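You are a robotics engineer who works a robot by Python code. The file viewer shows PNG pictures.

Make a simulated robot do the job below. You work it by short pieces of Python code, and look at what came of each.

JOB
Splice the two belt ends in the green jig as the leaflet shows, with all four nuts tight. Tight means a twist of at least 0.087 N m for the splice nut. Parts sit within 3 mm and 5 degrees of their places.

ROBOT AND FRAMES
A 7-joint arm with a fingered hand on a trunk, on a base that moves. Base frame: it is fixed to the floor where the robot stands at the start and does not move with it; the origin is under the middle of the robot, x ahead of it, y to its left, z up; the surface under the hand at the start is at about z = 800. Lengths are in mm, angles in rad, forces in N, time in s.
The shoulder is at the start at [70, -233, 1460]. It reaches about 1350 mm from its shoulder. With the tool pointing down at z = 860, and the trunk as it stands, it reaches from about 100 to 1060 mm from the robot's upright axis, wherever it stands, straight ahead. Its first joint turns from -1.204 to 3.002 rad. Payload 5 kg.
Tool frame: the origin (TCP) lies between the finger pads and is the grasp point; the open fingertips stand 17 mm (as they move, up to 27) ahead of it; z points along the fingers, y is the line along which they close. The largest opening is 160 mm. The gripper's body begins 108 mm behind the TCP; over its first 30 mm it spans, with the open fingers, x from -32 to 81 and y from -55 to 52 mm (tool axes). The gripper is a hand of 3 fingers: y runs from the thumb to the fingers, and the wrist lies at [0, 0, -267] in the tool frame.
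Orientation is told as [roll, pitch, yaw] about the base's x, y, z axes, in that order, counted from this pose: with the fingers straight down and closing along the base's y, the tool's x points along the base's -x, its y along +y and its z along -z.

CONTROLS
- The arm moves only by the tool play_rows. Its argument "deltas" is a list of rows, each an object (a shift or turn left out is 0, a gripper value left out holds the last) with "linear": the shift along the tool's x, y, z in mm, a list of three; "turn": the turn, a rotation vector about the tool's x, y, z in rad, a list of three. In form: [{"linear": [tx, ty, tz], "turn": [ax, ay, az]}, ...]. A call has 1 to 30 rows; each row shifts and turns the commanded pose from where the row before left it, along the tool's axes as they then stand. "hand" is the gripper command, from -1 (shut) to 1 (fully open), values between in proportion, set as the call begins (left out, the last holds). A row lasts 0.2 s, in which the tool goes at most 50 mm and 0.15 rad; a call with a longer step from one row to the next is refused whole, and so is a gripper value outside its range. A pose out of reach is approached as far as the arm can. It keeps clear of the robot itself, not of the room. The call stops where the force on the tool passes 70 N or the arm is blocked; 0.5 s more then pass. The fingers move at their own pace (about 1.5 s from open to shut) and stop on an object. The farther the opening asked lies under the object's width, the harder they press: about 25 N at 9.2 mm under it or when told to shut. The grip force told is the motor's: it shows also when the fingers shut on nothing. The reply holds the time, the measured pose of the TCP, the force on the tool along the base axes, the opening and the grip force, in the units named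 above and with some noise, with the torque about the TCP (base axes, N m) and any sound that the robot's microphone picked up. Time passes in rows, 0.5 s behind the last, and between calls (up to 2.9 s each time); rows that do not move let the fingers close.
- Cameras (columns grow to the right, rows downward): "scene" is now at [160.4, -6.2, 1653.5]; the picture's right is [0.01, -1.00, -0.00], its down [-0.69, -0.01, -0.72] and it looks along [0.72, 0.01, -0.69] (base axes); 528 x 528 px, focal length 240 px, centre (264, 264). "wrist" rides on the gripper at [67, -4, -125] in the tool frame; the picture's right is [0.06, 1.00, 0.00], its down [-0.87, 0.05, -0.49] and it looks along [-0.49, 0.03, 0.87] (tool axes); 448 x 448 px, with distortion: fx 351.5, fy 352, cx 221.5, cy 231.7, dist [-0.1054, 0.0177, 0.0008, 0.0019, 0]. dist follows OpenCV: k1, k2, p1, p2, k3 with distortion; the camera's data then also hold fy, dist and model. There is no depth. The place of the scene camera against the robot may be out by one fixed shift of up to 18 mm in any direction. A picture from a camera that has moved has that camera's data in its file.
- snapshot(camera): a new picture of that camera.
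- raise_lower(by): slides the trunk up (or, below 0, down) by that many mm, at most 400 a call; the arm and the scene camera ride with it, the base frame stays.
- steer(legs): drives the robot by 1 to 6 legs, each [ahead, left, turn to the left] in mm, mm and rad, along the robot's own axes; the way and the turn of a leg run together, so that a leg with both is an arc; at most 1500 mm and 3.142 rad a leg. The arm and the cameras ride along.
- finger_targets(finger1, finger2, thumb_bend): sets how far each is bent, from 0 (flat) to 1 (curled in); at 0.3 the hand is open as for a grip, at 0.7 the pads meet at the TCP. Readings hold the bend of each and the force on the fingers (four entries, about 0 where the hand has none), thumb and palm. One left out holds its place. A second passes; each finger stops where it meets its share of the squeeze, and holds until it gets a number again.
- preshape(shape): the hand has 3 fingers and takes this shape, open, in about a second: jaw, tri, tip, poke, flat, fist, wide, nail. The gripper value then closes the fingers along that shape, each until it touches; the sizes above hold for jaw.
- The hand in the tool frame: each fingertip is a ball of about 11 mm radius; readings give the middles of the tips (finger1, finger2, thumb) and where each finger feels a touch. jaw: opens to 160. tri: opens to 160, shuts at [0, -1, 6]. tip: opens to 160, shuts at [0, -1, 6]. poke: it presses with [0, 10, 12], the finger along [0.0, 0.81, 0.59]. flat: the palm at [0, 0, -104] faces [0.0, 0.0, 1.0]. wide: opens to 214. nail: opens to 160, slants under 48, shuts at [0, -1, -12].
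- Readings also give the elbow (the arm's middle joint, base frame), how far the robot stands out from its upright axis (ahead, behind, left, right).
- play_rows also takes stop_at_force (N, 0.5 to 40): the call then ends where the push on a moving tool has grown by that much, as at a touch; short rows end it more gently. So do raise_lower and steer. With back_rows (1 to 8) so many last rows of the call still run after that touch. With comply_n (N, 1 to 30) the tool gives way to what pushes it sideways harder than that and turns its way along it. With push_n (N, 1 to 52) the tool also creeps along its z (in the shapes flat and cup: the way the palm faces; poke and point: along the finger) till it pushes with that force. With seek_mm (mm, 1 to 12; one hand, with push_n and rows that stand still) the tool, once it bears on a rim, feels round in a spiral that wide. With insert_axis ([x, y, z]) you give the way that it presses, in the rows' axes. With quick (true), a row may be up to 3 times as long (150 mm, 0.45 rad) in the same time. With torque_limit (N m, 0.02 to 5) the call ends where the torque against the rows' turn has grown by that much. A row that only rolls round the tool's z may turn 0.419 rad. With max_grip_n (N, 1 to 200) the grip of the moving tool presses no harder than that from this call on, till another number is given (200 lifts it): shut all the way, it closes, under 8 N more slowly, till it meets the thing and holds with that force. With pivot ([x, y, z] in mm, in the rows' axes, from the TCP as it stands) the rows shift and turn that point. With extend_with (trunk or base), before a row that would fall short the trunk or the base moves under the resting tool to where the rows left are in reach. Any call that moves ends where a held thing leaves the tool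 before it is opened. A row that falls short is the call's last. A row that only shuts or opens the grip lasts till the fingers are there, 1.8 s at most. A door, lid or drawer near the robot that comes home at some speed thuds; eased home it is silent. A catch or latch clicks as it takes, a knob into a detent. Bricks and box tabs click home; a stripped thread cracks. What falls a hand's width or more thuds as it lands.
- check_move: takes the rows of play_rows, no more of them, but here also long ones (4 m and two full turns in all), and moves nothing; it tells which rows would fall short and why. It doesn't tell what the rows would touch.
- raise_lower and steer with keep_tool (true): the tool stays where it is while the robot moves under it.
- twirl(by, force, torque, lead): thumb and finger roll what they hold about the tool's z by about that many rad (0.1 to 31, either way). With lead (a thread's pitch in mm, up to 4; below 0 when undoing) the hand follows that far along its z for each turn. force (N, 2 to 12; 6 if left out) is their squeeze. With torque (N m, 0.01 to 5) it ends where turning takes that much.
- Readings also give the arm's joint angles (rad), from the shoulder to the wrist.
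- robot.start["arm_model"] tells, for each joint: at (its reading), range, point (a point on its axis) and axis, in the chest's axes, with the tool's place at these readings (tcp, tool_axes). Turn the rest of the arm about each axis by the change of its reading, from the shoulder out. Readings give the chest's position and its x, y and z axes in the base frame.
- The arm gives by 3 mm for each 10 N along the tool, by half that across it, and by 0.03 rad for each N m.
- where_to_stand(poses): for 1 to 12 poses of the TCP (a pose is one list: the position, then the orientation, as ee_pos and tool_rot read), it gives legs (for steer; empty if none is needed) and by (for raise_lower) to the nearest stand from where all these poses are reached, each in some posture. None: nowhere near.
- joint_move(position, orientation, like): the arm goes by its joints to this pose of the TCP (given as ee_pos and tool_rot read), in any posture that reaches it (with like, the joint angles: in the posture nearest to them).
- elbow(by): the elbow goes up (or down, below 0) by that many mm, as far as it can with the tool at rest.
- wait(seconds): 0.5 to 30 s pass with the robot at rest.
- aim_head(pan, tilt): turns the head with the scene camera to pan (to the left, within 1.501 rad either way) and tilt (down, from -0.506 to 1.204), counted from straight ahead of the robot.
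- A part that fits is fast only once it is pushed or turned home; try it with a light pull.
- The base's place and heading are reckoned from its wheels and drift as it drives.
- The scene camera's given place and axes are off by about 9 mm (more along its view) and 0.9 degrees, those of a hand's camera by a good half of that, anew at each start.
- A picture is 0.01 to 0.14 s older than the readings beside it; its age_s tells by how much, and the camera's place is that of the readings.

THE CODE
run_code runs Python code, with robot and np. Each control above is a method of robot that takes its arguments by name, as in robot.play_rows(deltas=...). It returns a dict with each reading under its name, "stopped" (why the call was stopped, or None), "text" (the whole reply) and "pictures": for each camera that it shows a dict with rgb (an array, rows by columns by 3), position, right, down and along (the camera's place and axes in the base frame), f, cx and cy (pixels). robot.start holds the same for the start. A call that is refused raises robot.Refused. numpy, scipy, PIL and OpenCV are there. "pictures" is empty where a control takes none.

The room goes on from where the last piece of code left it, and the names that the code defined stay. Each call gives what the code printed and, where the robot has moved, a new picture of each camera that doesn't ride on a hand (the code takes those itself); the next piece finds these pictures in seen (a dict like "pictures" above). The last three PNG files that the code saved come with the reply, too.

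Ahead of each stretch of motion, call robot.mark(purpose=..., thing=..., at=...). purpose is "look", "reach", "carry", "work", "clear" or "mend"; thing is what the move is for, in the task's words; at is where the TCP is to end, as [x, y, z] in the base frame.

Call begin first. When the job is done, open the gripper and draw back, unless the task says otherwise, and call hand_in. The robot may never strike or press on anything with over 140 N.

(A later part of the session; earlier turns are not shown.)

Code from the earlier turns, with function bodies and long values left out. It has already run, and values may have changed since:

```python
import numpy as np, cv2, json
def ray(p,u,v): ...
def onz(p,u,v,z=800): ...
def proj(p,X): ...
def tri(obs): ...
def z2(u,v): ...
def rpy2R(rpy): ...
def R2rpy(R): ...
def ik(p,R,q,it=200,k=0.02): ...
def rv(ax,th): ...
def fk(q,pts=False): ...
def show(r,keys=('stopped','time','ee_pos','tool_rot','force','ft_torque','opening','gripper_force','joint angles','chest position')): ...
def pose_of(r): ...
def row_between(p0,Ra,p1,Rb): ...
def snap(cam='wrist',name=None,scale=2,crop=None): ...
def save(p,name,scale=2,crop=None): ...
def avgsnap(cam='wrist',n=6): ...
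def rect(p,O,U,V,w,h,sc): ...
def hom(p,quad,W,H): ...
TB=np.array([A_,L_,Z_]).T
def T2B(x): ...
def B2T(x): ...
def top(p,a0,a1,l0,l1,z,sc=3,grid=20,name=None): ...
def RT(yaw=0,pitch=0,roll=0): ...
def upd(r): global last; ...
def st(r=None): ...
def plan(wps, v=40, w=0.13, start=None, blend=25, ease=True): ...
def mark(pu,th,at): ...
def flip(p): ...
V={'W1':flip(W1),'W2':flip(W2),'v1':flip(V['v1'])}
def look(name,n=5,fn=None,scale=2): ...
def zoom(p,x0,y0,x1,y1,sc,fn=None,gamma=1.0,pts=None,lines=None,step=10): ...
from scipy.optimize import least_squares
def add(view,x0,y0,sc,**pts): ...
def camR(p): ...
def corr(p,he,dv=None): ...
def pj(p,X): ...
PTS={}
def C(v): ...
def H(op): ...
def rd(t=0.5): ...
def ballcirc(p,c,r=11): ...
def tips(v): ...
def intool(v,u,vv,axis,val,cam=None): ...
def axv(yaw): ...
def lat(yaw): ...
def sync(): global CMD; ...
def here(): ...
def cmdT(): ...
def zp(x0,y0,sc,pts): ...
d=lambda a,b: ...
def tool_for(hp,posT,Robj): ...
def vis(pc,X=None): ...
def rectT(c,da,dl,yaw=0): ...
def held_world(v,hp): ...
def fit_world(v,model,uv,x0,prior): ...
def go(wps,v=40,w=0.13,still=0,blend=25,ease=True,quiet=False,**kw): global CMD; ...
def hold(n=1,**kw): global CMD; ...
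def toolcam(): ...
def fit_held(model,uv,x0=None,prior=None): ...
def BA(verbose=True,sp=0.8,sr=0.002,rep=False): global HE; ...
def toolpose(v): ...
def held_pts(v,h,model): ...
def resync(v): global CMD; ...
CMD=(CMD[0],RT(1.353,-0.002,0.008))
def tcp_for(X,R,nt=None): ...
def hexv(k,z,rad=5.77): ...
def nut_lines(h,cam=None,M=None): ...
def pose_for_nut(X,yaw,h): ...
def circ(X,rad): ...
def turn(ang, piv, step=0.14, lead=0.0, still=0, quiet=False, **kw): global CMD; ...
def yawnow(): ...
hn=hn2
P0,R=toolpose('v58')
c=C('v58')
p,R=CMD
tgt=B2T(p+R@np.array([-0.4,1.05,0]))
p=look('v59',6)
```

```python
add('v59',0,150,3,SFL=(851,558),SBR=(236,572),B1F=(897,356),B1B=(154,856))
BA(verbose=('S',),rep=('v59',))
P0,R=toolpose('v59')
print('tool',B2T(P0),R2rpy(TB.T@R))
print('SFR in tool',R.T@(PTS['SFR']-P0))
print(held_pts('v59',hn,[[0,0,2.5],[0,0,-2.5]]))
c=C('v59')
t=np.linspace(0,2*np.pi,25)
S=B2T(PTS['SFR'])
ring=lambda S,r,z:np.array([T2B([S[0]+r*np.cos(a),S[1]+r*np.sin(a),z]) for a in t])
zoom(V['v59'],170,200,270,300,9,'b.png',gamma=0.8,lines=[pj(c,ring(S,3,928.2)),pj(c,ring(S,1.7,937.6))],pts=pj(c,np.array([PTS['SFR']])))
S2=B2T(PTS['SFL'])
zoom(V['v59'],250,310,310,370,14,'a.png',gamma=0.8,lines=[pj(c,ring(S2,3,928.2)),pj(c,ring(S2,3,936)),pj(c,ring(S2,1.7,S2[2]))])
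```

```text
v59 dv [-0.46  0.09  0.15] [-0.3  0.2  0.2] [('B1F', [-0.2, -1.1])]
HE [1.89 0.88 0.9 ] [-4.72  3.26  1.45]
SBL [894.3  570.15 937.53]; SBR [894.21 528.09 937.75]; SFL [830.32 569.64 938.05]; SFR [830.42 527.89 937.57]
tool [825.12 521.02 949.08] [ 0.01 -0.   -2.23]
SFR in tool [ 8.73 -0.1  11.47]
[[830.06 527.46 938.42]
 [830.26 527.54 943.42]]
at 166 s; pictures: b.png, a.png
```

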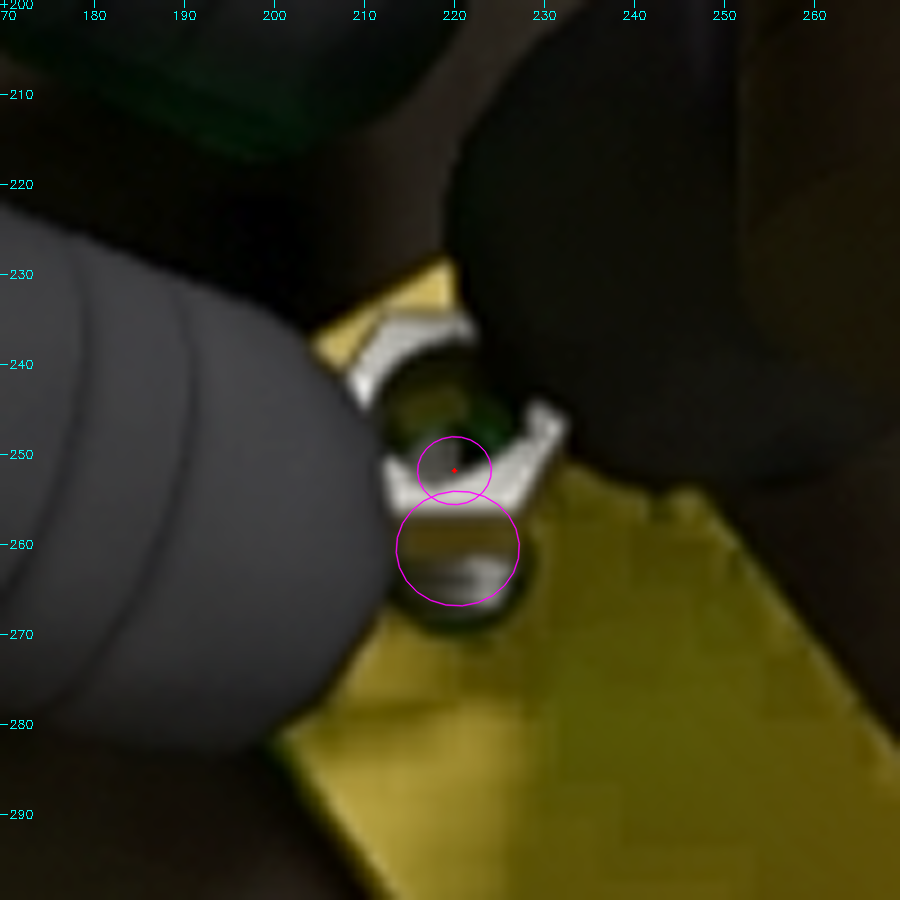

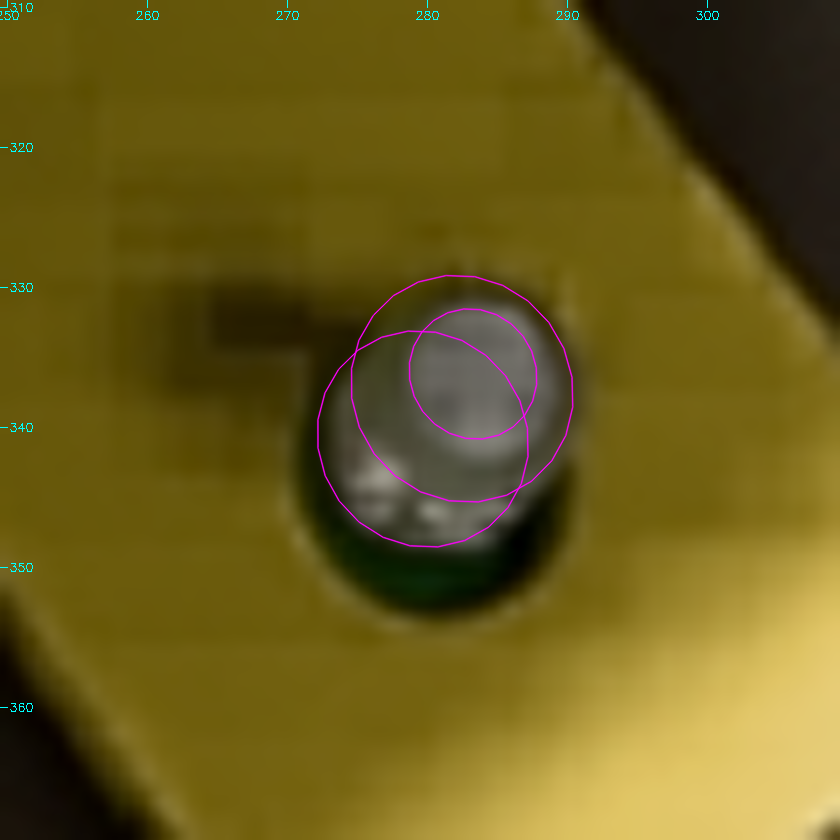

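```python
p,R=CMD
tgt=B2T(p+R@np.array([0.4,0,1.5]))
mark('carry','splice nut',tgt-np.array([0,0,1.5]))
go((tgt,R),v=8,quiet=True)
hold(4,push_n=2.5)
p=look('v60',6)
zoom(p,170,200,270,300,9,'b.png',gamma=0.8,lines=nut_lines(hn))
zoom(p,0,150,320,448,3,'a.png',gamma=0.8,step=50)
```

```text
t 167.4 stop None | T [824.08 518.76 946.7 ] rpy [0.007, 0.0, -2.233] | F [-0.48  0.14  2.9 ] M [ 0.   -0.03 -0.02] | open 1.3 grip 7.5 | q [ 1.66  0.23 -2.21  1.96 -0.97 -0.15 -2.39] | chest z 1528.5
    mean force: [-0.56, 0.02, 2.48]
    finger forces: [8.6, 0.0, 0.0, 0.0, 6.4, 0.0]
    fingertips: [[14.8, 12.1, 6.0], [-15.4, 10.2, 5.3], [-0.3, -10.9, 5.3]]
    touch: [[11.2, 7.1, 10.5], -, [5.3, -3.7, 6.8]]
    joints allow a turn about the tool's z of: [5.411, -0.698]
at 167 s; pictures: scene, b.png, a.png
```

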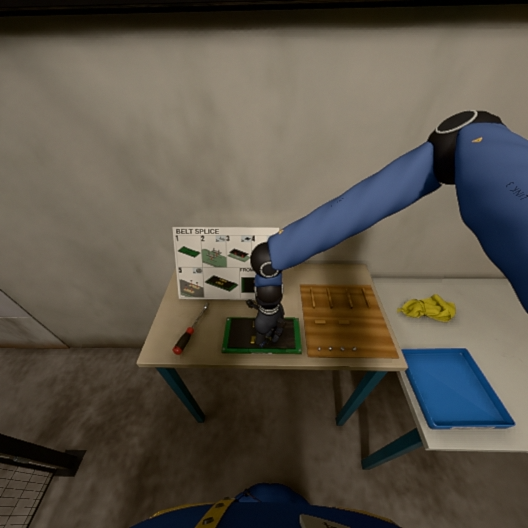

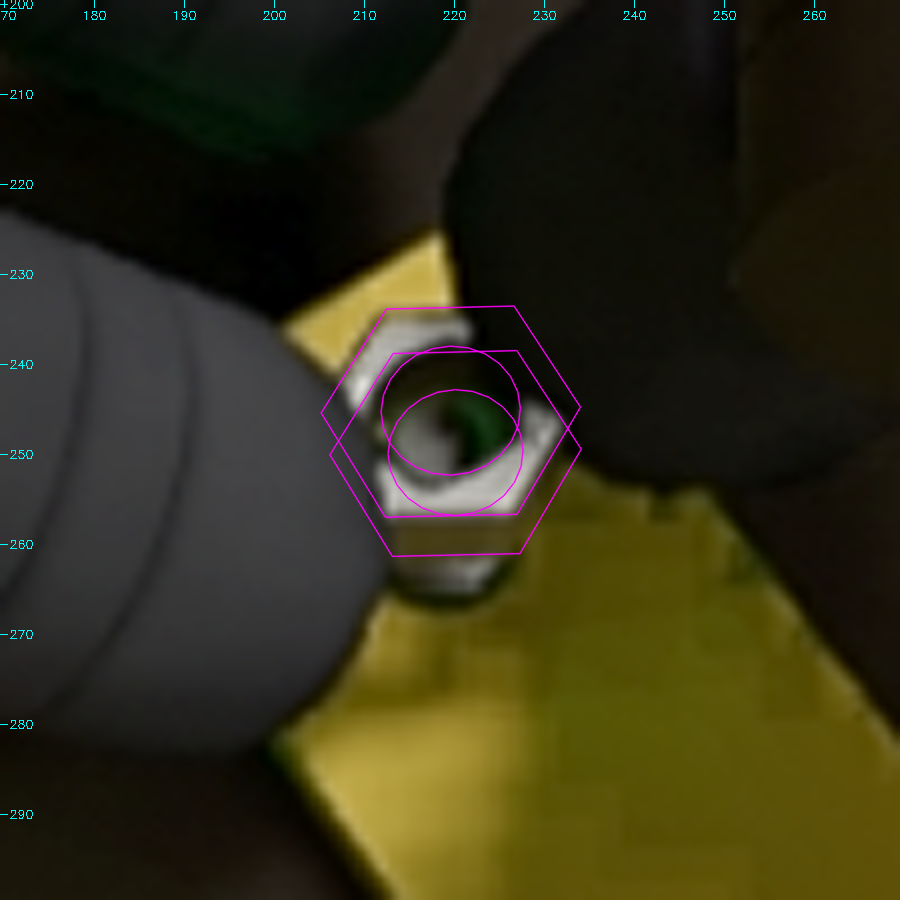

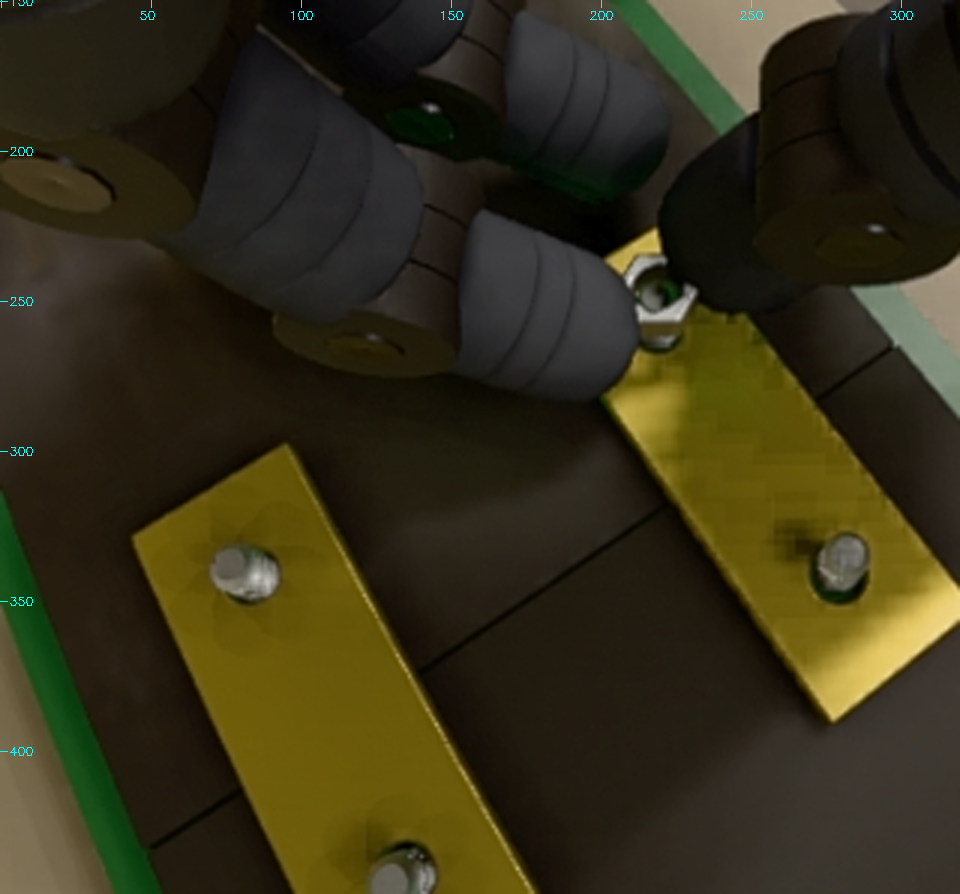

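```python
add('v60',0,150,3,SFL=(846,552),SBR=(229,563),SBL=(388,880),B1F=(893,347),B1B=(149,847))
BA(verbose=('S',),rep=('v60',))
P0,R=toolpose('v60')
print('tool',B2T(P0),R2rpy(TB.T@R))
print('SFR in tool',R.T@(PTS['SFR']-P0))
print(held_pts('v60',hn,[[0,0,2.5],[0,0,-2.5]]))
for nm,x in dict(f1a=[10,14,18.5],f1b=[20,14,18.5],f2a=[-10,13,18.5],f2b=[-20,13,18.5],tha=[5,-13,19],thb=[-5,-13,19]).items(): print(nm,B2T(P0+R@np.array(x)))
c=C('v60')
print([B2T(onz(c,*zp(0,150,3,[q])[0],928.2)) for q in [(833,722),(606,398),(656,228)]])
zoom(V['v60'],170,200,270,300,9,'b.png',gamma=0.8,lines=[pj(c,ring(S,3,928.2)),pj(c,ring(S,1.7,937.6))],pts=pj(c,np.array([PTS['SFR']])))
for i in range(3):
    r=robot.snapshot(camera='wrist');print(r.get('touch'),r.get('finger forces'))
```

```text
v29 dv [ 0.3  -0.71  0.63] [-0.7 -0.1  0.5] [('SBR', [1.0, 0.1])]
v59 dv [-0.49  0.09  0.1 ] [-0.3  0.4  0.2] [('B1F', [-0.2, -1.0])]
v60 dv [0.16 0.05 0.41] [-0.5 -0.6  2.6] [('SBR', [1.1, -0.2])]
HE [1.93 0.89 0.92] [-4.74  2.89  1.56]
SBL [894.26 570.09 937.57]; SBR [894.21 528.08 937.76]; SFL [830.3  569.64 938.04]; SFR [830.41 527.9  937.57]
tool [824.99 522.12 948.39] [ 0.01 -0.   -2.23]
SFR in tool [ 7.91  0.66 10.81]
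[[829.95 528.58 937.75]
 [830.14 528.65 942.74]]
f1a [842.28 521.32 929.98]
f1b [848.4  529.23 929.96]
f2a [829.23 506.13 930.01]
f2b [823.1  498.23 930.03]
tha [817.88 533.91 929.28]
thb [811.75 526.01 929.29]
[array([842.2 , 584.67, 928.2 ]), array([842.59, 533.04, 928.2 ]), array([821.74, 514.57, 928.2 ])]
None None
None None
None None
at 167 s; pictures: b.png
```

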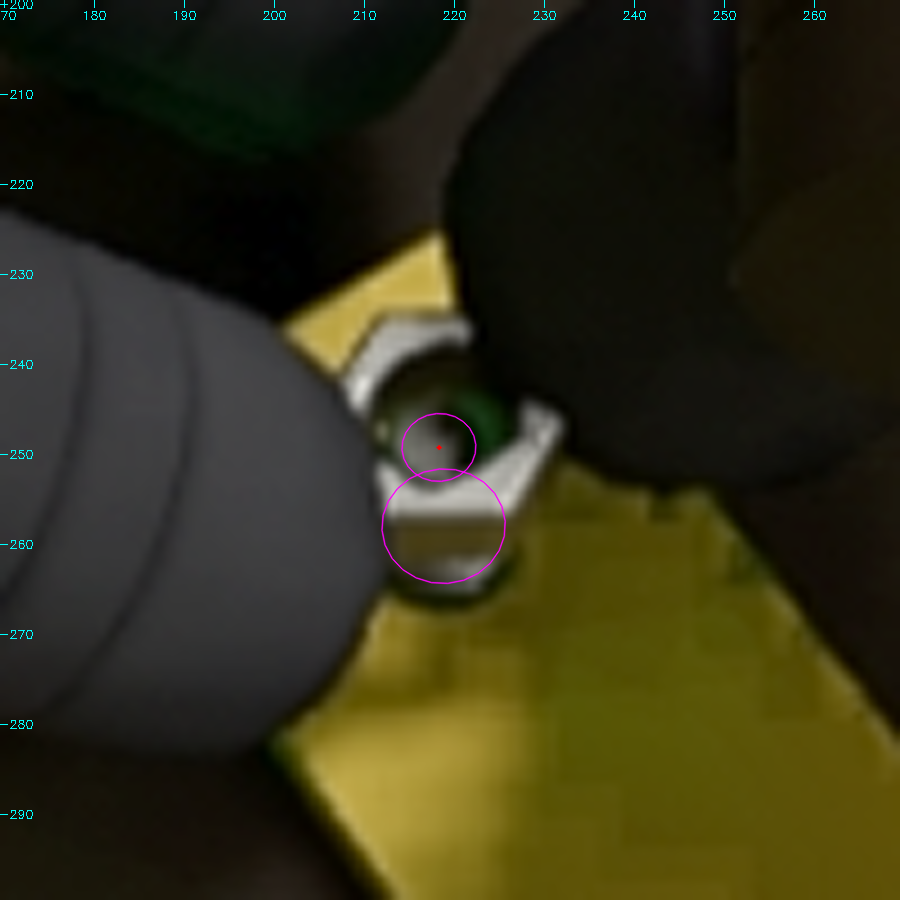

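```python
p,R=CMD
print(cmdT())
tgt=B2T(p+R@np.array([0.0,0.5,-0.5]))
mark('carry','splice nut',tgt)
go((tgt,R),v=8,still=2)
p=look('v61',6)
zoom(p,170,200,270,300,9,'b.png',gamma=0.8,lines=nut_lines(hn))
zoom(p,0,150,320,448,3,'a.png',gamma=0.8,step=50)
```

```text
[827.67 520.32 946.7 ]
t 168.1 stop None | T [824.57 518.3  946.6 ] rpy [0.005, -0.001, -2.231] | F [-2.4  0.7  2.6] M [0.05 0.01 0.07] | open 1.3 grip 6.9 | q [ 1.66  0.24 -2.21  1.96 -0.97 -0.15 -2.39] | chest z 1528.5
    mean force: [-1.5, 1.58, 2.68]
    finger forces: [8.9, 0.0, 0.1, 0.0, 7.9, 0.2]
    fingertips: [[14.8, 12.1, 6.0], [-15.4, 10.2, 5.3], [-0.3, -12.4, 5.2]]
    touch: [[11.3, 5.9, 9.9], -, [5.1, -5.7, 8.4]]
    joints allow a turn about the tool's z of: [5.411, -0.698]
at 168 s; pictures: scene, b.png, a.png
```

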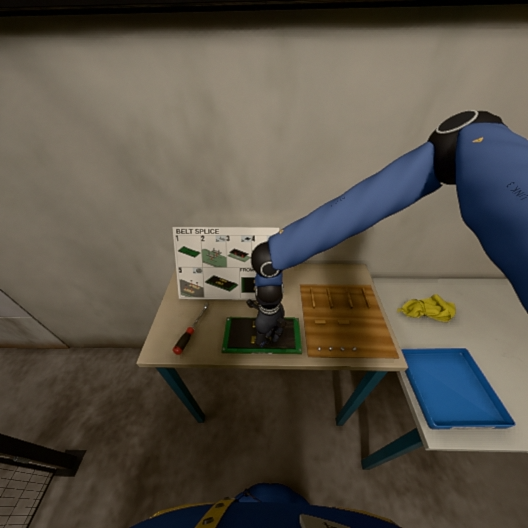

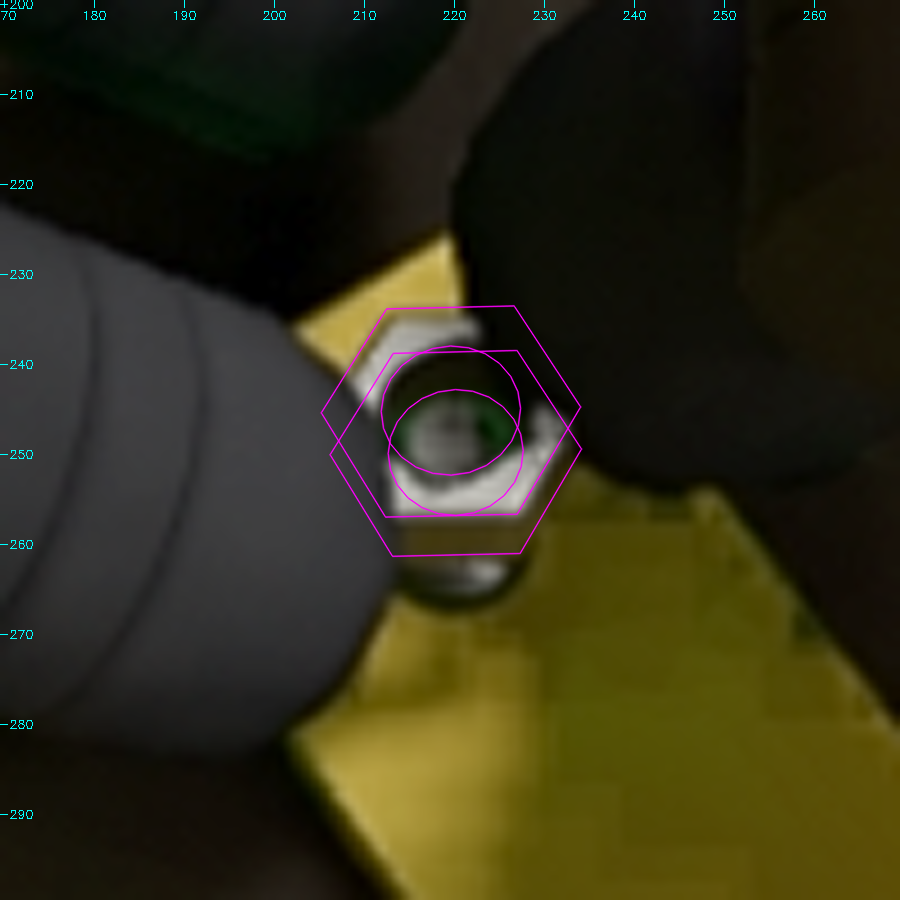

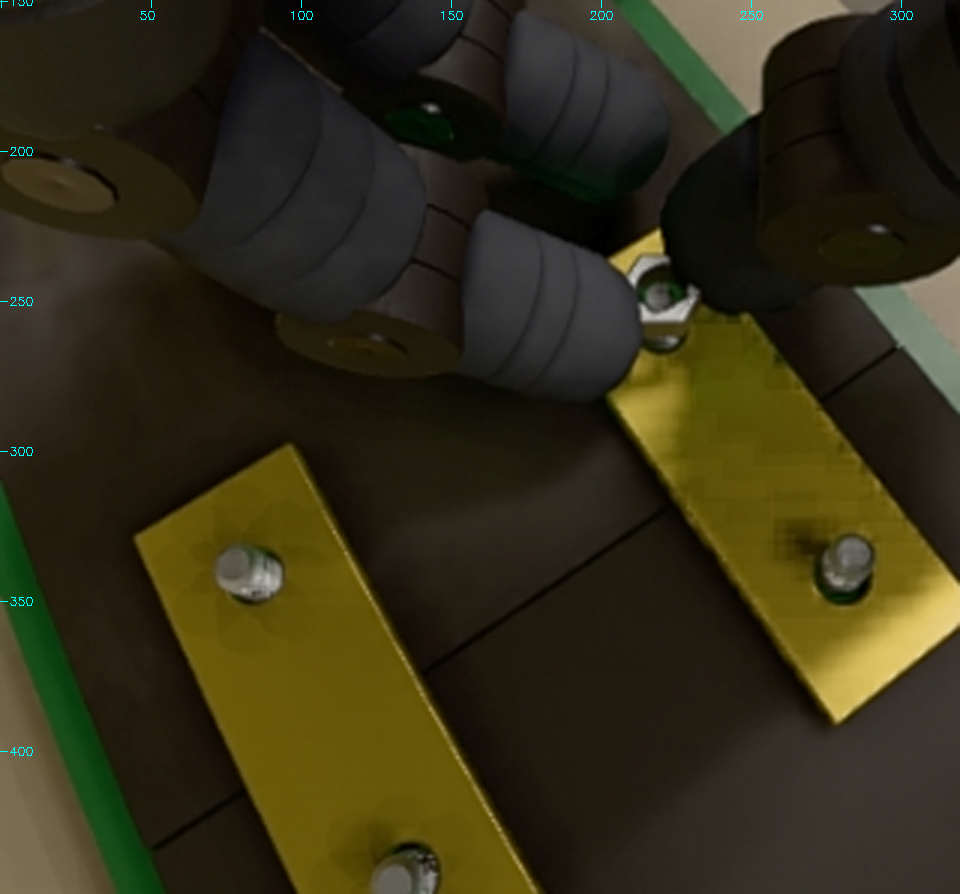

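```python
mark('clear','splice nut',cmdT())
hold(2,hand=H(14))
p=look('v62',6)
zoom(p,170,200,270,300,9,'b.png',gamma=0.8,lines=nut_lines(hn))
zoom(p,0,150,320,448,3,'a.png',gamma=0.8,step=50)
```

```text
t 169.5 stop None | T [826.05 520.35 945.8 ] rpy [0.006, -0.002, -2.233] | F [-0.37 -1.   -0.1 ] M [ 0.   -0.01 -0.01] | open 14.8 grip 0.0 | q [ 1.66  0.24 -2.21  1.96 -0.97 -0.15 -2.39] | chest z 1528.4
    mean force: [-0.56, 0.54, 1.69]
    finger forces: [0.0, 0.1, 0.0, 0.0, 0.0, 0.0]
    fingertips: [[15.1, 18.5, 6.6], [-13.6, 16.7, 5.8], [-0.1, -18.5, 4.1]]
    joints allow a turn about the tool's z of: [5.411, -0.698]
at 170 s; pictures: scene, b.png, a.png
```

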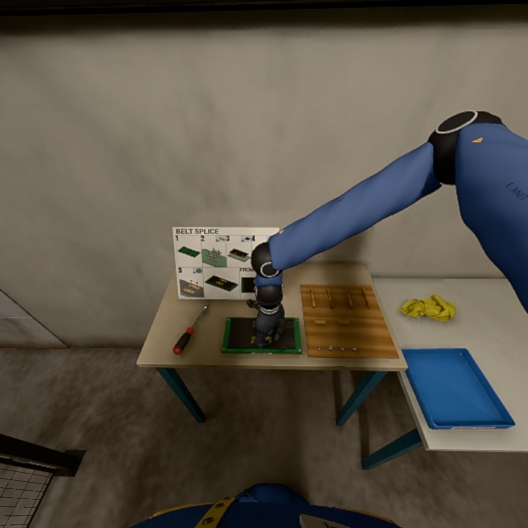

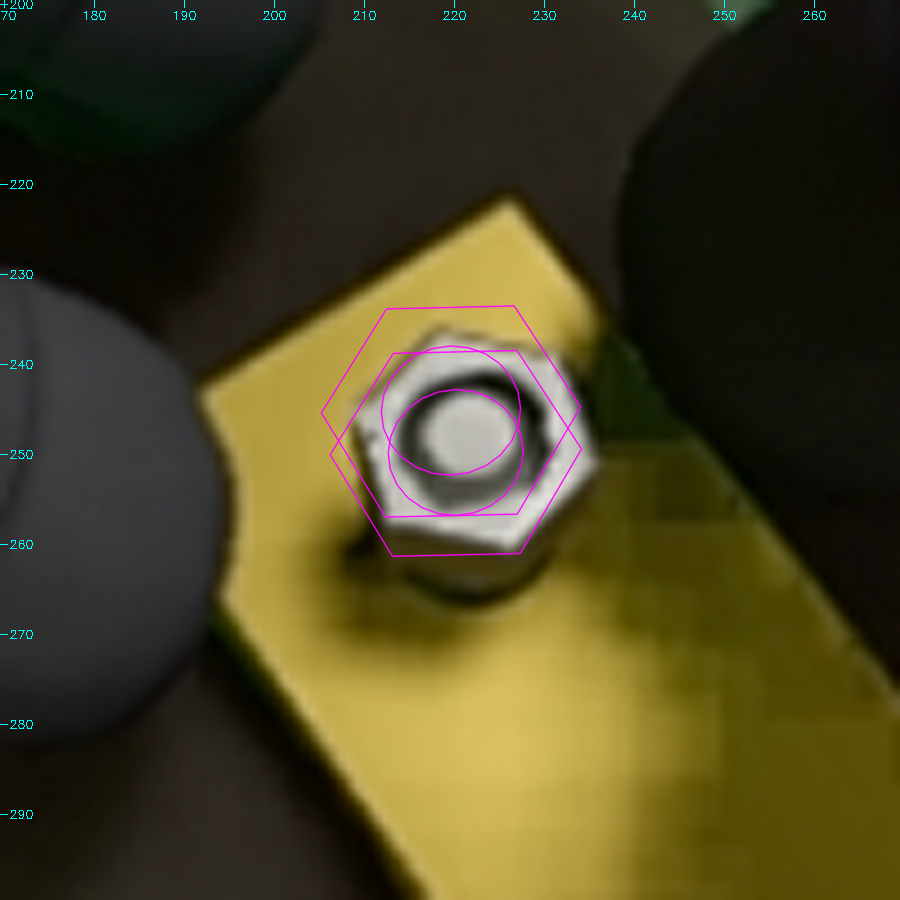

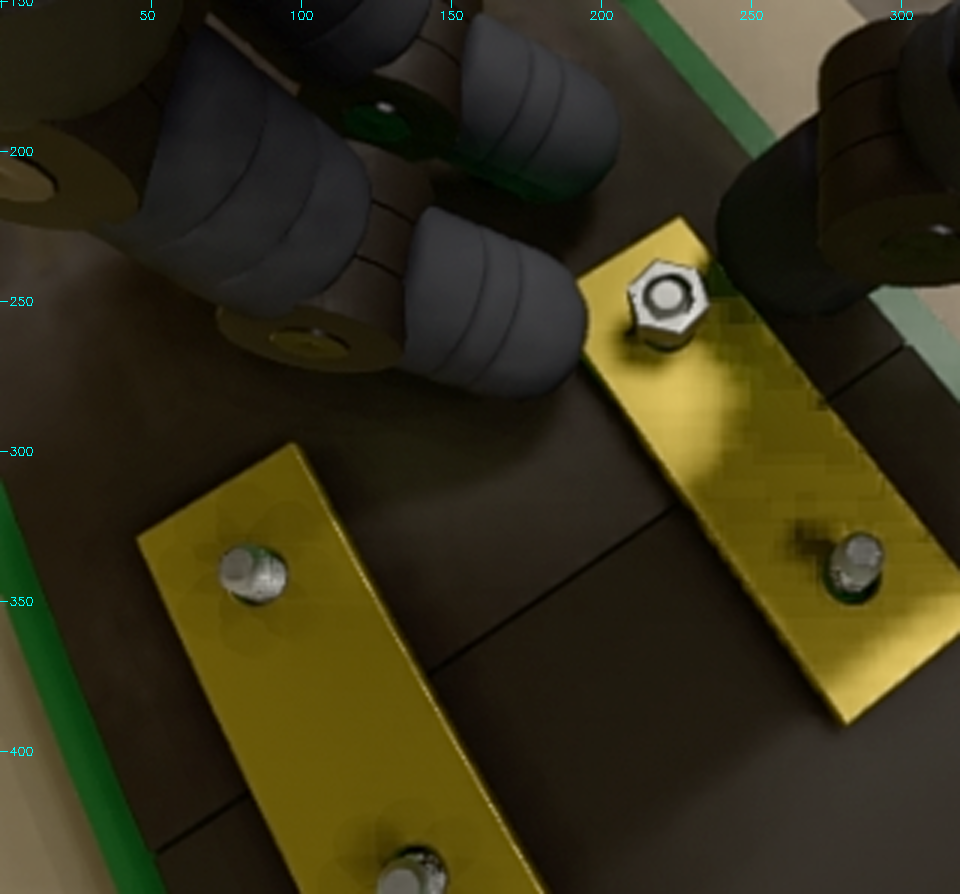

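```python
add('v62',0,150,3,SFL=(863,550),SBR=(238,563),SBL=(397,884),B1F=(906,343),B1B=(157,851))
add('v62',170,200,9,SFR=(467,435))
BA(verbose=('S',),rep=('v62',))
P0,R=toolpose('v62')
print('tool',B2T(P0),R2rpy(TB.T@R));print('SFR in tool',R.T@(PTS['SFR']-P0))
def hexT(S,z,ph,rad=5.77): return np.array([T2B([S[0]+rad*np.cos(ph+np.pi/6+k*np.pi/3),S[1]+rad*np.sin(ph+np.pi/6+k*np.pi/3),z]) for k in range(7)])
def fit_nut(v,S,uv,z0=936):
    # ph: direction of a flat's normal in T ; vertices uv in any order
    c=C(v);uv=np.array(uv);best=None
    for p0 in (0,0.35,0.7):
        def f(x):
            q=pj(c,hexT(S[:2]+x[2:4],x[0],x[1])[:6]);d=uv[:,None]-q[None];i=np.argmin((d**2).sum(2),1)
            return np.r_[(d[np.arange(len(uv)),i]).ravel()/0.4,x[2:4]/0.15]
        so=least_squares(f,[z0,p0,0,0])
        if best is None or so.cost<best.cost: best=so
    x=best.x;print('nut top z %.2f flats normal %.1f deg off'%(x[0],np.degrees(x[1])%60),x[2:],'rms',np.sqrt(np.mean(best.fun**2))*0.4);return x
S=B2T(PTS['SFR'])
x=fit_nut('v62',S,zp(170,200,9,[(437,328),(553,352),(598,462),(514,545),(385,517),(356,402)]))
c=C('v62')
zoom(V['v62'],190,220,260,280,12,'b.png',gamma=0.8,lines=[pj(c,hexT(S,x[0],x[1])),pj(c,hexT(S,x[0]-5,x[1]))])
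```

```text
v29 dv [ 0.31 -0.72  0.64] [-0.7 -0.   0.4] [('SBR', [1.0, 0.1]), ('SFL', [-0.9, -0.1])]
v59 dv [-0.48  0.13  0.08] [-0.3  0.5  0.2] [('B1F', [-0.2, -1.0])]
v60 dv [0.21 0.05 0.41] [-0.4 -0.4  2.4] [('SBR', [1.0, -0.2])]
v62 dv [-0.36 -0.15 -0.13] [-1.  -1.5  1.1] []
HE [2.03 0.89 0.96] [-4.75  2.33  1.79]
SBL [894.26 570.06 937.59]; SBR [894.23 528.1  937.76]; SFL [830.28 569.68 938.04]; SFR [830.45 527.91 937.6 ]
tool [826.2  521.17 946.76] [ 0.01 -0.   -2.23]
SFR in tool [ 7.96 -0.86  9.13]
nut top z 937.64 flats normal 42.3 deg off [-0.12  0.02] rms 0.3759297118643248
at 170 s; pictures: b.png
```

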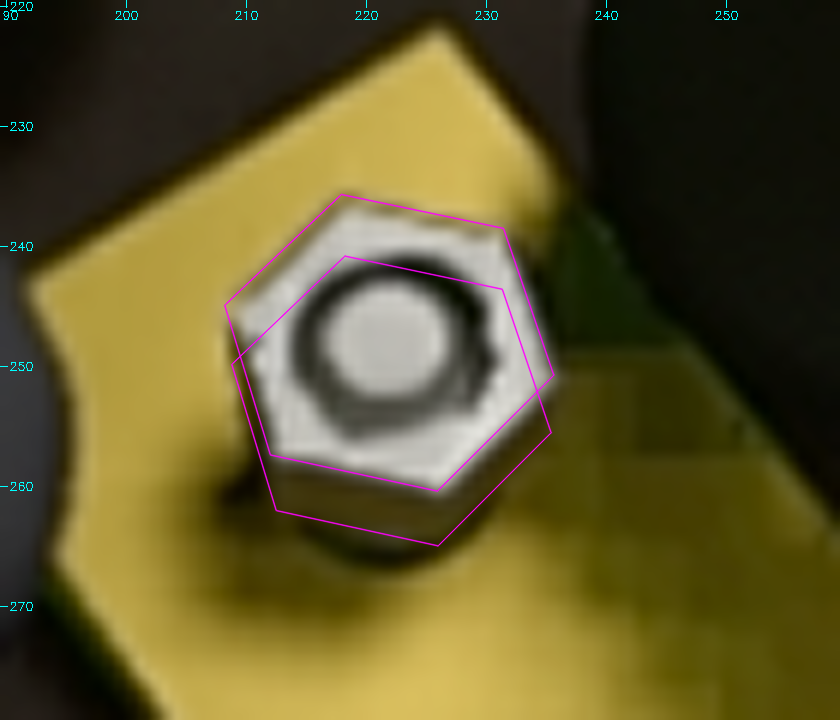

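```python
resync('v62')
NP=np.array([7.5,0,0.])
S=B2T(PTS['SFR']);ps=np.radians(222.3);R=RT(ps)
top=tcp_for([S[0],S[1],974],R,NP)
mark('clear','splice nut',top)
c0=cmdT()
go([(c0+np.array([0,0,14]),CMD[1]),(top,R)],v=30,blend=8,quiet=True)
mark('reach','splice nut',tcp_for([S[0],S[1],934],R,NP))
upd(robot.preshape(shape='nail'))
hold(1,hand=H(18),max_grip_n=8)
p=look('v63',6)
zoom(p,0,0,448,448,2,'a.png',gamma=0.6,step=50)
```

```text
cmd [828.07 520.01 947.2 ] [0.0, 0.0, -2.234] seen [826.2  521.17 946.76] [0.008, -0.004, -2.232]
t 174.6 stop None | T [824.29 521.61 973.  ] rpy [0.001, 0.003, -2.403] | F [-0.6  -0.12 -0.5 ] M [ 0.03 -0.01  0.03] | open 18.0 grip 0.1 | q [ 1.68  0.26 -2.17  2.   -1.01 -0.13 -2.21] | chest z 1528.5
    mean force: [-0.16, -0.02, 0.09]
    finger forces: [0.0, 0.0, 0.0, 0.1, 0.0, 0.0]
    fingertips: [[14.3, 18.1, -11.2], [-15.0, 17.6, -11.9], [0.0, -20.8, -14.5]]
    joints allow a turn about the tool's z of: [5.236, -0.873]
at 175 s; pictures: scene, a.png
```

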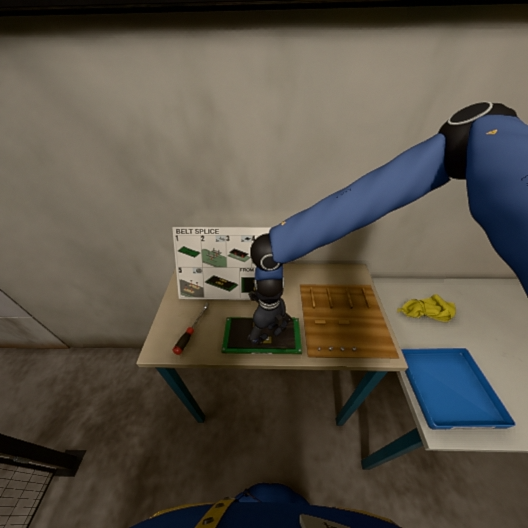

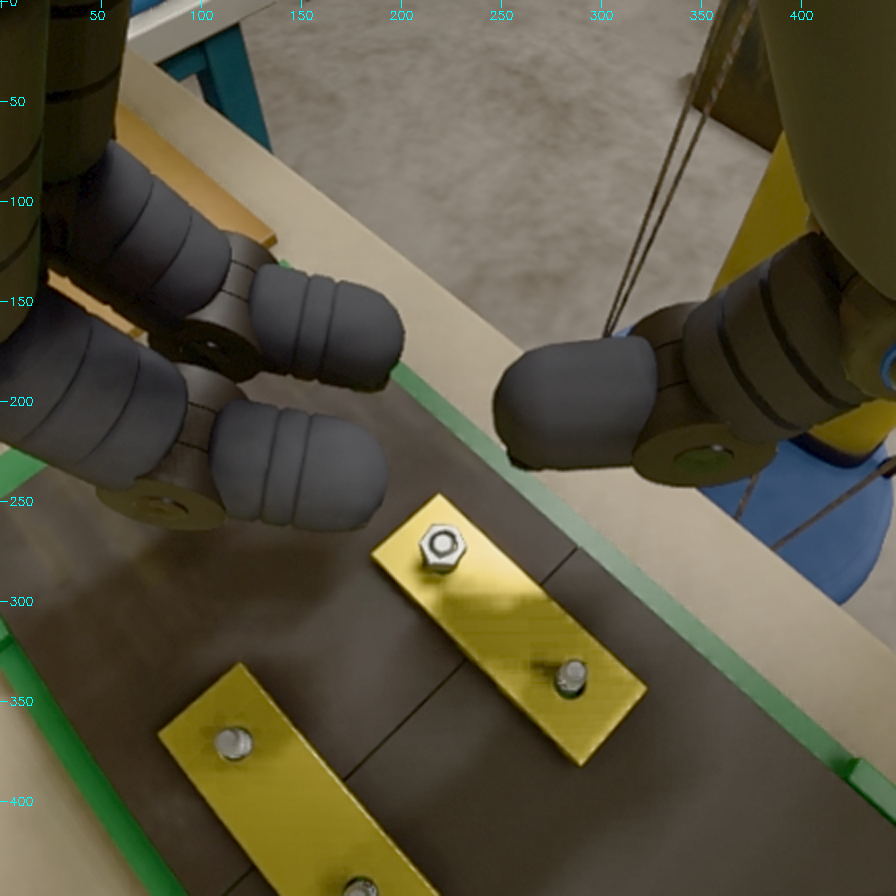

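```python
p=V['v63']
zoom(p,130,150,300,300,6,'a.png',gamma=0.5)
zoom(p,60,240,340,448,3,'b.png',gamma=0.8,step=50)
r=robot.snapshot(camera='wrist');print([k for k in r])
print(robot.start.keys())
print([k for k,v in V.items() if v.get('reading',{}).get('shape')=='nail'])
for k,v in V.items():
    if v.get('reading',{}).get('shape')=='nail': print(k,v['reading']['opening'],v['reading']['fingertips'],v['reading'].get('touch'),v['reading'].get('bend'))
```

```text
['stopped', 'text', 'taken', 'pictures']
dict_keys(['stopped', 'text', 'time', 'ee_pos', 'tool_rot', 'force', 'ft_torque', 'opening', 'gripper_force', 'shape', 'bend', 'finger forces', 'fingertips', 'joint angles', 'elbow', 'trunk travel left (down, up)', 'robot x, y, heading', 'stands out', 'chest position', 'chest axes', 'head pan, tilt', 'pictures', 'arm_model'])
['v1n', 'v2', 'v3', 'v4', 'v5', 'v6', 'v7', 'v8', 'v9', 'v10', 'v11', 'v12', 'v13', 'v14', 'v15', 'v16', 'v17', 'v18', 'v19', 'v20', 'v21', 'v22', 'v23', 'v24', 'v25', 'v26', 'v27', 'v28', 'v29', 'v30', 'v31', 'v32', 'v33', 'v34', 'v35', 'v36', 'v37', 'v38', 'v39', 'v40', 'v41', 'v63']
v1n 160.0 [[15.0, 90.1, 6.4], [-14.9, 90.0, 6.8], [0.2, -92.4, 4.2]] None [0.3, 0.3, 0.3]
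v2 36.5 [[15.3, 28.4, -12.0], [-14.5, 28.4, -12.5], [0.1, -30.1, -13.3]] None [0.66, 0.66, 0.51]
v3 36.7 [[14.8, 29.6, -11.8], [-14.9, 29.2, -12.3], [-0.1, -30.8, -13.4]] None [0.66, 0.66, 0.51]
v4 36.7 [[14.8, 29.6, -11.8], [-14.9, 29.2, -12.3], [-0.1, -30.8, -13.4]] None [0.66, 0.66, 0.51]
v5 35.9 [[14.7, 27.7, -12.0], [-14.1, 27.7, -11.9], [-0.1, -30.8, -13.4]] [[14.4, 22.6, -1.5], [-15.7, 21.5, -0.7], None] [0.66, 0.66, 0.51]
v6 17.3 [[15.3, 17.6, -12.3], [-15.0, 17.8, -12.7], [-0.2, -22.7, -13.3]] [[14.2, 10.3, -6.8], [-15.3, 9.9, -6.9], [-0.9, -14.1, -4.9]] [0.72, 0.72, 0.55]
v7 15.2 [[15.3, 17.6, -12.3], [-15.0, 17.8, -12.7], [-0.4, -21.5, -12.6]] [[14.8, 10.2, -3.2], [-14.7, 10.7, -1.9], [-0.5, -13.9, -1.5]] [0.72, 0.72, 0.56]
v8 15.2 [[15.3, 17.6, -12.3], [-15.0, 17.8, -12.7], [-0.4, -21.5, -12.6]] [[15.2, 10.1, -2.0], [-14.9, 9.8, -1.5], [0.0, -13.8, -1.8]] [0.72, 0.72, 0.56]
v9 14.7 [[15.0, 17.2, -10.8], [-15.0, 17.8, -12.7], [-0.4, -21.5, -12.6]] [[14.7, 9.7, -1.6], [-15.3, 9.7, -2.2], [-0.8, -14.1, -2.4]] [0.72, 0.72, 0.56]
v10 14.4 [[15.0, 17.2, -10.8], [-15.6, 16.5, -10.8], [-0.4, -21.5, -12.6]] [[15.0, 10.1, -0.8], [-15.2, 10.3, -1.3], [0.1, -14.4, -2.4]] [0.72, 0.72, 0.55]
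v11 14.3 [[15.1, 14.9, -11.6], [-15.3, 16.4, -10.5], [-0.4, -21.5, -12.6]] [[12.6, 9.2, -1.8], [-17.2, 8.7, -1.7], [0.2, -17.8, -2.1]] [0.72, 0.72, 0.55]
v12 35.5 [[15.1, 26.9, -11.9], [-15.6, 27.0, -12.3], [-0.4, -31.3, -13.3]] [None, None, [0.1, -30.1, -0.5]] [0.66, 0.66, 0.5]
v13 34.5 [[15.1, 26.9, -11.9], [-15.6, 27.0, -12.3], [0.4, -29.5, -12.8]] None [0.66, 0.66, 0.52]
v14 34.5 [[15.1, 26.9, -11.9], [-15.6, 27.0, -12.3], [0.4, -29.5, -12.8]] None [0.66, 0.66, 0.52]
v15 14.1 [[15.3, 16.7, -11.9], [-14.9, 17.3, -10.3], [0.3, -22.8, -12.2]] [[13.8, 10.1, -2.7], [-16.7, 10.0, -2.2], [0.8, -13.9, -1.0]] [0.72, 0.72, 0.56]
v16 14.0 [[15.3, 16.7, -11.9], [-14.9, 17.3, -10.3], [0.3, -22.8, -12.2]] [[14.2, 10.9, -1.9], [-16.5, 10.4, -2.3], [0.9, -14.3, -1.5]] [0.72, 0.72, 0.56]
v17 14.1 [[15.3, 16.7, -11.9], [-14.9, 17.3, -10.3], [0.3, -22.8, -12.2]] [[14.0, 9.8, -2.8], [-15.7, 10.3, -2.0], [0.2, -13.7, -1.7]] [0.72, 0.72, 0.56]
v18 14.1 [[15.3, 16.7, -11.9], [-14.9, 17.3, -10.3], [0.3, -22.8, -12.2]] [[13.6, 11.0, -2.3], [-16.6, 11.6, -1.1], [1.2, -14.6, -1.1]] [0.72, 0.72, 0.56]
v19 30.7 [[15.2, 26.6, -11.0], [-14.8, 25.7, -11.5], [-0.7, -28.2, -13.1]] [[15.7, 19.0, -1.4], None, None] [0.67, 0.67, 0.52]
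v20 30.4 [[15.2, 26.6, -11.0], [-14.8, 25.7, -11.5], [0.1, -27.0, -13.7]] None [0.67, 0.67, 0.53]
v21 141.6 [[15.4, 81.7, 6.8], [-14.3, 80.6, 7.3], [-0.3, -83.7, 5.4]] None [0.34, 0.35, 0.35]
v22 112.6 [[15.0, 64.6, 6.8], [-15.3, 65.8, 7.4], [0.2, -72.2, 4.5]] [[14.9, 57.1, 7.6], [-14.5, 56.5, 5.6], [-0.1, -63.1, 3.0]] [0.43, 0.43, 0.41]
v23 111.4 [[15.8, 65.8, 5.6], [-15.0, 66.5, 7.1], [0.2, -72.2, 4.5]] [[15.0, 56.8, 6.6], [-16.0, 56.8, 5.8], [-0.2, -63.0, 4.1]] [0.42, 0.43, 0.41]
v24 111.2 [[15.8, 65.8, 5.6], [-15.0, 66.5, 7.1], [0.2, -71.0, 4.5]] [[15.1, 57.7, 6.2], [-14.5, 56.9, 5.7], [-0.3, -63.0, 3.9]] [0.43, 0.43, 0.41]
v25 137.3 [[15.0, 79.7, 6.1], [-16.0, 78.9, 6.8], [-0.5, -81.1, 5.0]] None [0.36, 0.36, 0.36]
v26 140.3 [[15.1, 82.2, 6.3], [-15.4, 81.3, 6.4], [0.7, -83.1, 5.5]] None [0.35, 0.35, 0.35]
v27 113.0 [[14.8, 66.1, 6.8], [-15.3, 65.8, 6.8], [0.2, -71.0, 5.2]] [[14.9, 57.8, 6.7], [-14.7, 57.8, 6.5], [0.3, -62.2, 3.2]] [0.42, 0.42, 0.41]
v28 113.0 [[14.8, 66.1, 6.8], [-15.3, 65.8, 6.8], [0.2, -71.0, 5.2]] [[15.6, 57.7, 7.5], [-14.7, 58.0, 6.1], [-0.9, -61.6, 3.1]] [0.42, 0.42, 0.41]
v29 112.5 [[14.9, 66.0, 5.9], [-14.8, 65.6, 5.3], [0.4, -70.6, 6.1]] [[14.5, 57.9, 6.8], [-15.0, 58.2, 6.3], [0.1, -61.8, 2.3]] [0.42, 0.42, 0.43]
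v30 112.1 [[14.9, 66.0, 5.9], [-14.8, 65.6, 5.3], [0.4, -70.6, 6.1]] [[15.1, 57.1, 7.3], [-15.1, 57.8, 5.3], [-0.5, -61.9, 3.9]] [0.42, 0.42, 0.43]
v31 135.3 [[15.1, 78.0, 6.0], [-14.4, 78.7, 5.9], [0.3, -79.3, 5.3]] None [0.36, 0.36, 0.36]
v32 31.7 [[14.6, 27.4, -11.2], [-14.5, 26.8, -10.7], [0.0, -27.9, -13.5]] None [0.67, 0.67, 0.52]
v33 14.1 [[15.3, 14.5, -12.1], [-15.6, 15.0, -11.7], [-0.4, -24.3, -13.2]] [[15.8, 8.2, -2.4], [-15.7, 7.8, -2.5], [0.1, -15.7, -2.1]] [0.73, 0.73, 0.54]
v34 13.4 [[15.3, 14.5, -12.1], [-15.6, 15.0, -11.7], [-0.4, -24.3, -13.2]] [[16.0, 8.3, -2.4], [-16.2, 8.3, -2.4], [0.4, -15.4, -2.4]] [0.73, 0.73, 0.54]
v35 13.4 [[15.3, 14.5, -12.1], [-15.6, 15.0, -11.7], [-0.4, -24.3, -13.2]] [[16.0, 8.2, -2.6], [-16.6, 7.6, -1.8], [0.3, -15.7, -2.1]] [0.73, 0.72, 0.55]
v36 23.3 [[14.5, 22.1, -10.7], [-15.3, 22.3, -10.7], [-0.1, -24.9, -12.5]] None [0.7, 0.7, 0.54]
v37 28.9 [[14.6, 25.5, -11.1], [-15.0, 25.9, -11.1], [-0.2, -28.2, -13.1]] None [0.67, 0.67, 0.52]
v38 15.8 [[15.8, 18.1, -11.8], [-14.9, 17.7, -12.0], [-0.2, -20.6, -12.8]] [[16.3, 10.4, -2.3], [-16.2, 11.1, -3.3], [0.0, -12.7, -1.6]] [0.72, 0.72, 0.56]
v39 15.8 [[15.8, 18.1, -11.8], [-14.9, 17.7, -12.0], [-0.2, -20.6, -12.8]] [[15.4, 11.3, -2.0], [-16.0, 11.4, -2.9], [0.2, -12.5, -2.0]] [0.72, 0.72, 0.56]
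v40 15.8 [[15.8, 18.1, -11.8], [-14.9, 17.7, -12.0], [-0.2, -20.6, -12.8]] [[14.6, 11.5, -2.9], [-15.9, 11.6, -3.3], [-0.1, -12.3, -2.2]] [0.72, 0.72, 0.56]
v41 23.8 [[14.9, 22.9, -12.5], [-15.0, 22.3, -11.7], [0.1, -25.0, -13.1]] None [0.69, 0.69, 0.54]
v63 18.0 [[14.3, 18.1, -11.2], [-15.0, 17.6, -11.9], [0.0, -20.8, -14.5]] None [0.71, 0.71, 0.56]
at 175 s; pictures: a.png, b.png
```

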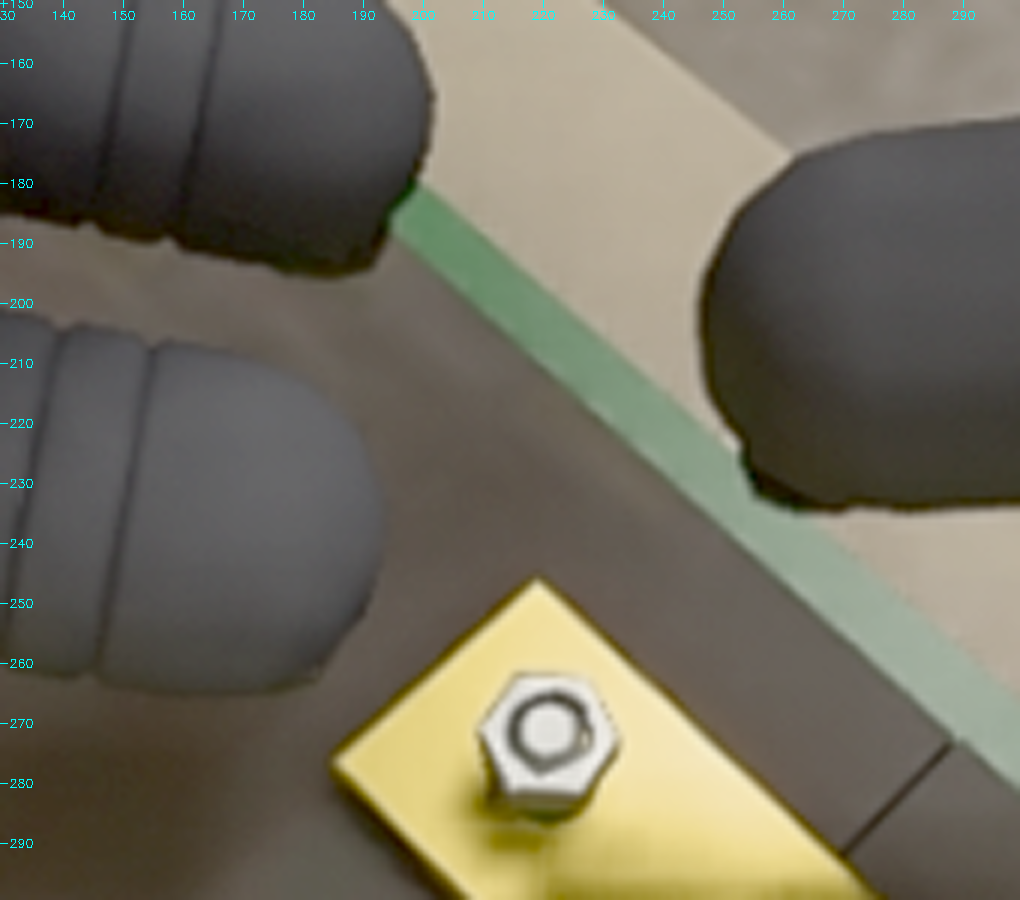

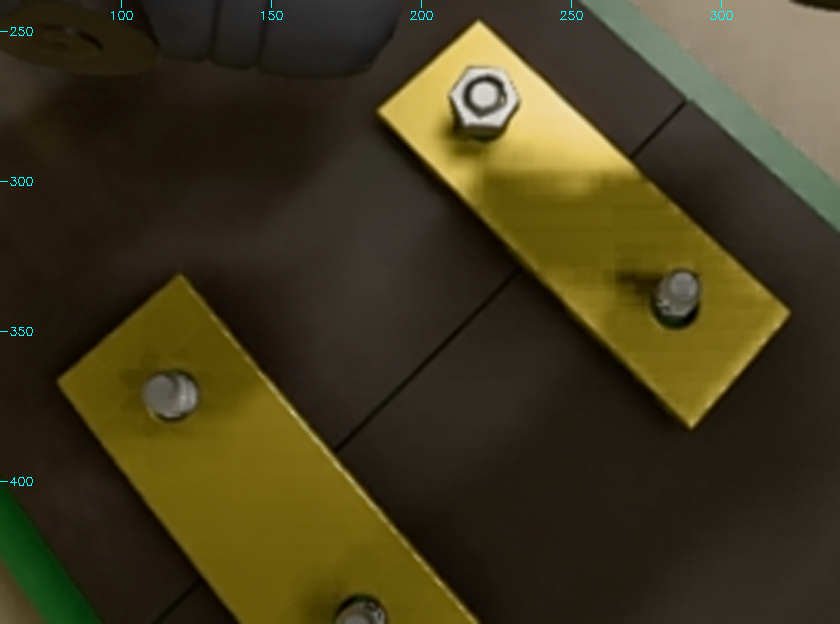

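```python
add('v63',60,240,3,SFL=(681,286),SBR=(162,389),B1F=(686,101))
add('v63',130,150,6,SFR=(548,728))
BA(verbose=('S',),rep=('v63',))
P0,R=toolpose('v63')
print('tool',B2T(P0),R2rpy(TB.T@R),'cmd',cmdT());print('SFR in tool',R.T@(PTS['SFR']-P0))
tc=toolcam()
for nm,q in dict(th_corner=(755,495),th_c2=(742,450),th_c3=(800,512),f2=(372,268),f1=(320,675)).items():
    print(nm,[np.round(onz(tc,*zp(130,150,6,[q])[0],z),1) for z in(-1,-3)])
def sph(c,r):
    d=np.array(c)-tc['position'];L=np.linalg.norm(d);d/=L;u=np.cross(d,[0,1,0]);u/=np.linalg.norm(u);w=np.cross(d,u)
    cc=np.array(c)-d*r*r/L;rr=r*np.sqrt(1-(r/L)**2)
    return pj(tc,np.array([cc+rr*(np.cos(a)*u+np.sin(a)*w) for a in np.linspace(0,2*np.pi,37)]))
zoom(V['v63'],30,120,400,300,3,'a.png',gamma=0.45,lines=[sph([15,18.3,-11.5],11),sph([-15,18.3,-11.5],11),sph([0,-21.3,-13],11)],step=20)
x=fit_nut('v63',B2T(PTS['SFR']),zp(130,150,6,[(513,673),(586,673),(619,736),(586,794),(512,794),(479,734)]))
```

```text
v29 dv [ 0.31 -0.71  0.64] [-0.7 -0.   0.4] [('SBR', [1.0, 0.1])]
v59 dv [-0.46  0.17  0.06] [-0.3  0.5  0.1] [('B1F', [-0.2, -1.0])]
v60 dv [0.22 0.09 0.37] [-0.3 -0.5  2.2] [('SBR', [1.0, -0.2])]
v62 dv [-0.35 -0.1  -0.14] [-1.  -1.5  1. ] [('SFL', [-0.9, -0.0])]
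v63 dv [-0.18 -0.58  0.5 ] [-0.6  0.5  1.2] []
HE [2.01 0.87 0.96] [-4.71  2.4   1.75]
SBL [894.26 570.08 937.6 ]; SBR [894.22 528.13 937.75]; SFL [830.3  569.71 938.02]; SFR [830.45 527.93 937.62]
tool [824.52 522.31 974.09] [ 0.  -0.  -2.4] cmd [824.9  522.86 974.  ]
SFR in tool [ 8.21 -0.2  36.47]
th_corner [array([  5. , -13.8,  -1. ]), array([  6. , -13.6,  -3. ])]
th_c2 [array([  1.8, -12.8,  -1. ]), array([  2.8, -12.7,  -3. ])]
th_c3 [array([  6. , -16.7,  -1. ]), array([  7. , -16.5,  -3. ])]
f2 [array([-10.8,  12.8,  -1. ]), array([-9.5, 12.5, -3. ])]
f1 [array([19. , 12.8, -1. ]), array([19.8, 12.5, -3. ])]
nut top z 937.26 flats normal 45.6 deg off [-0.04  0.04] rms 0.23624632286694425
at 175 s; pictures: a.png
```

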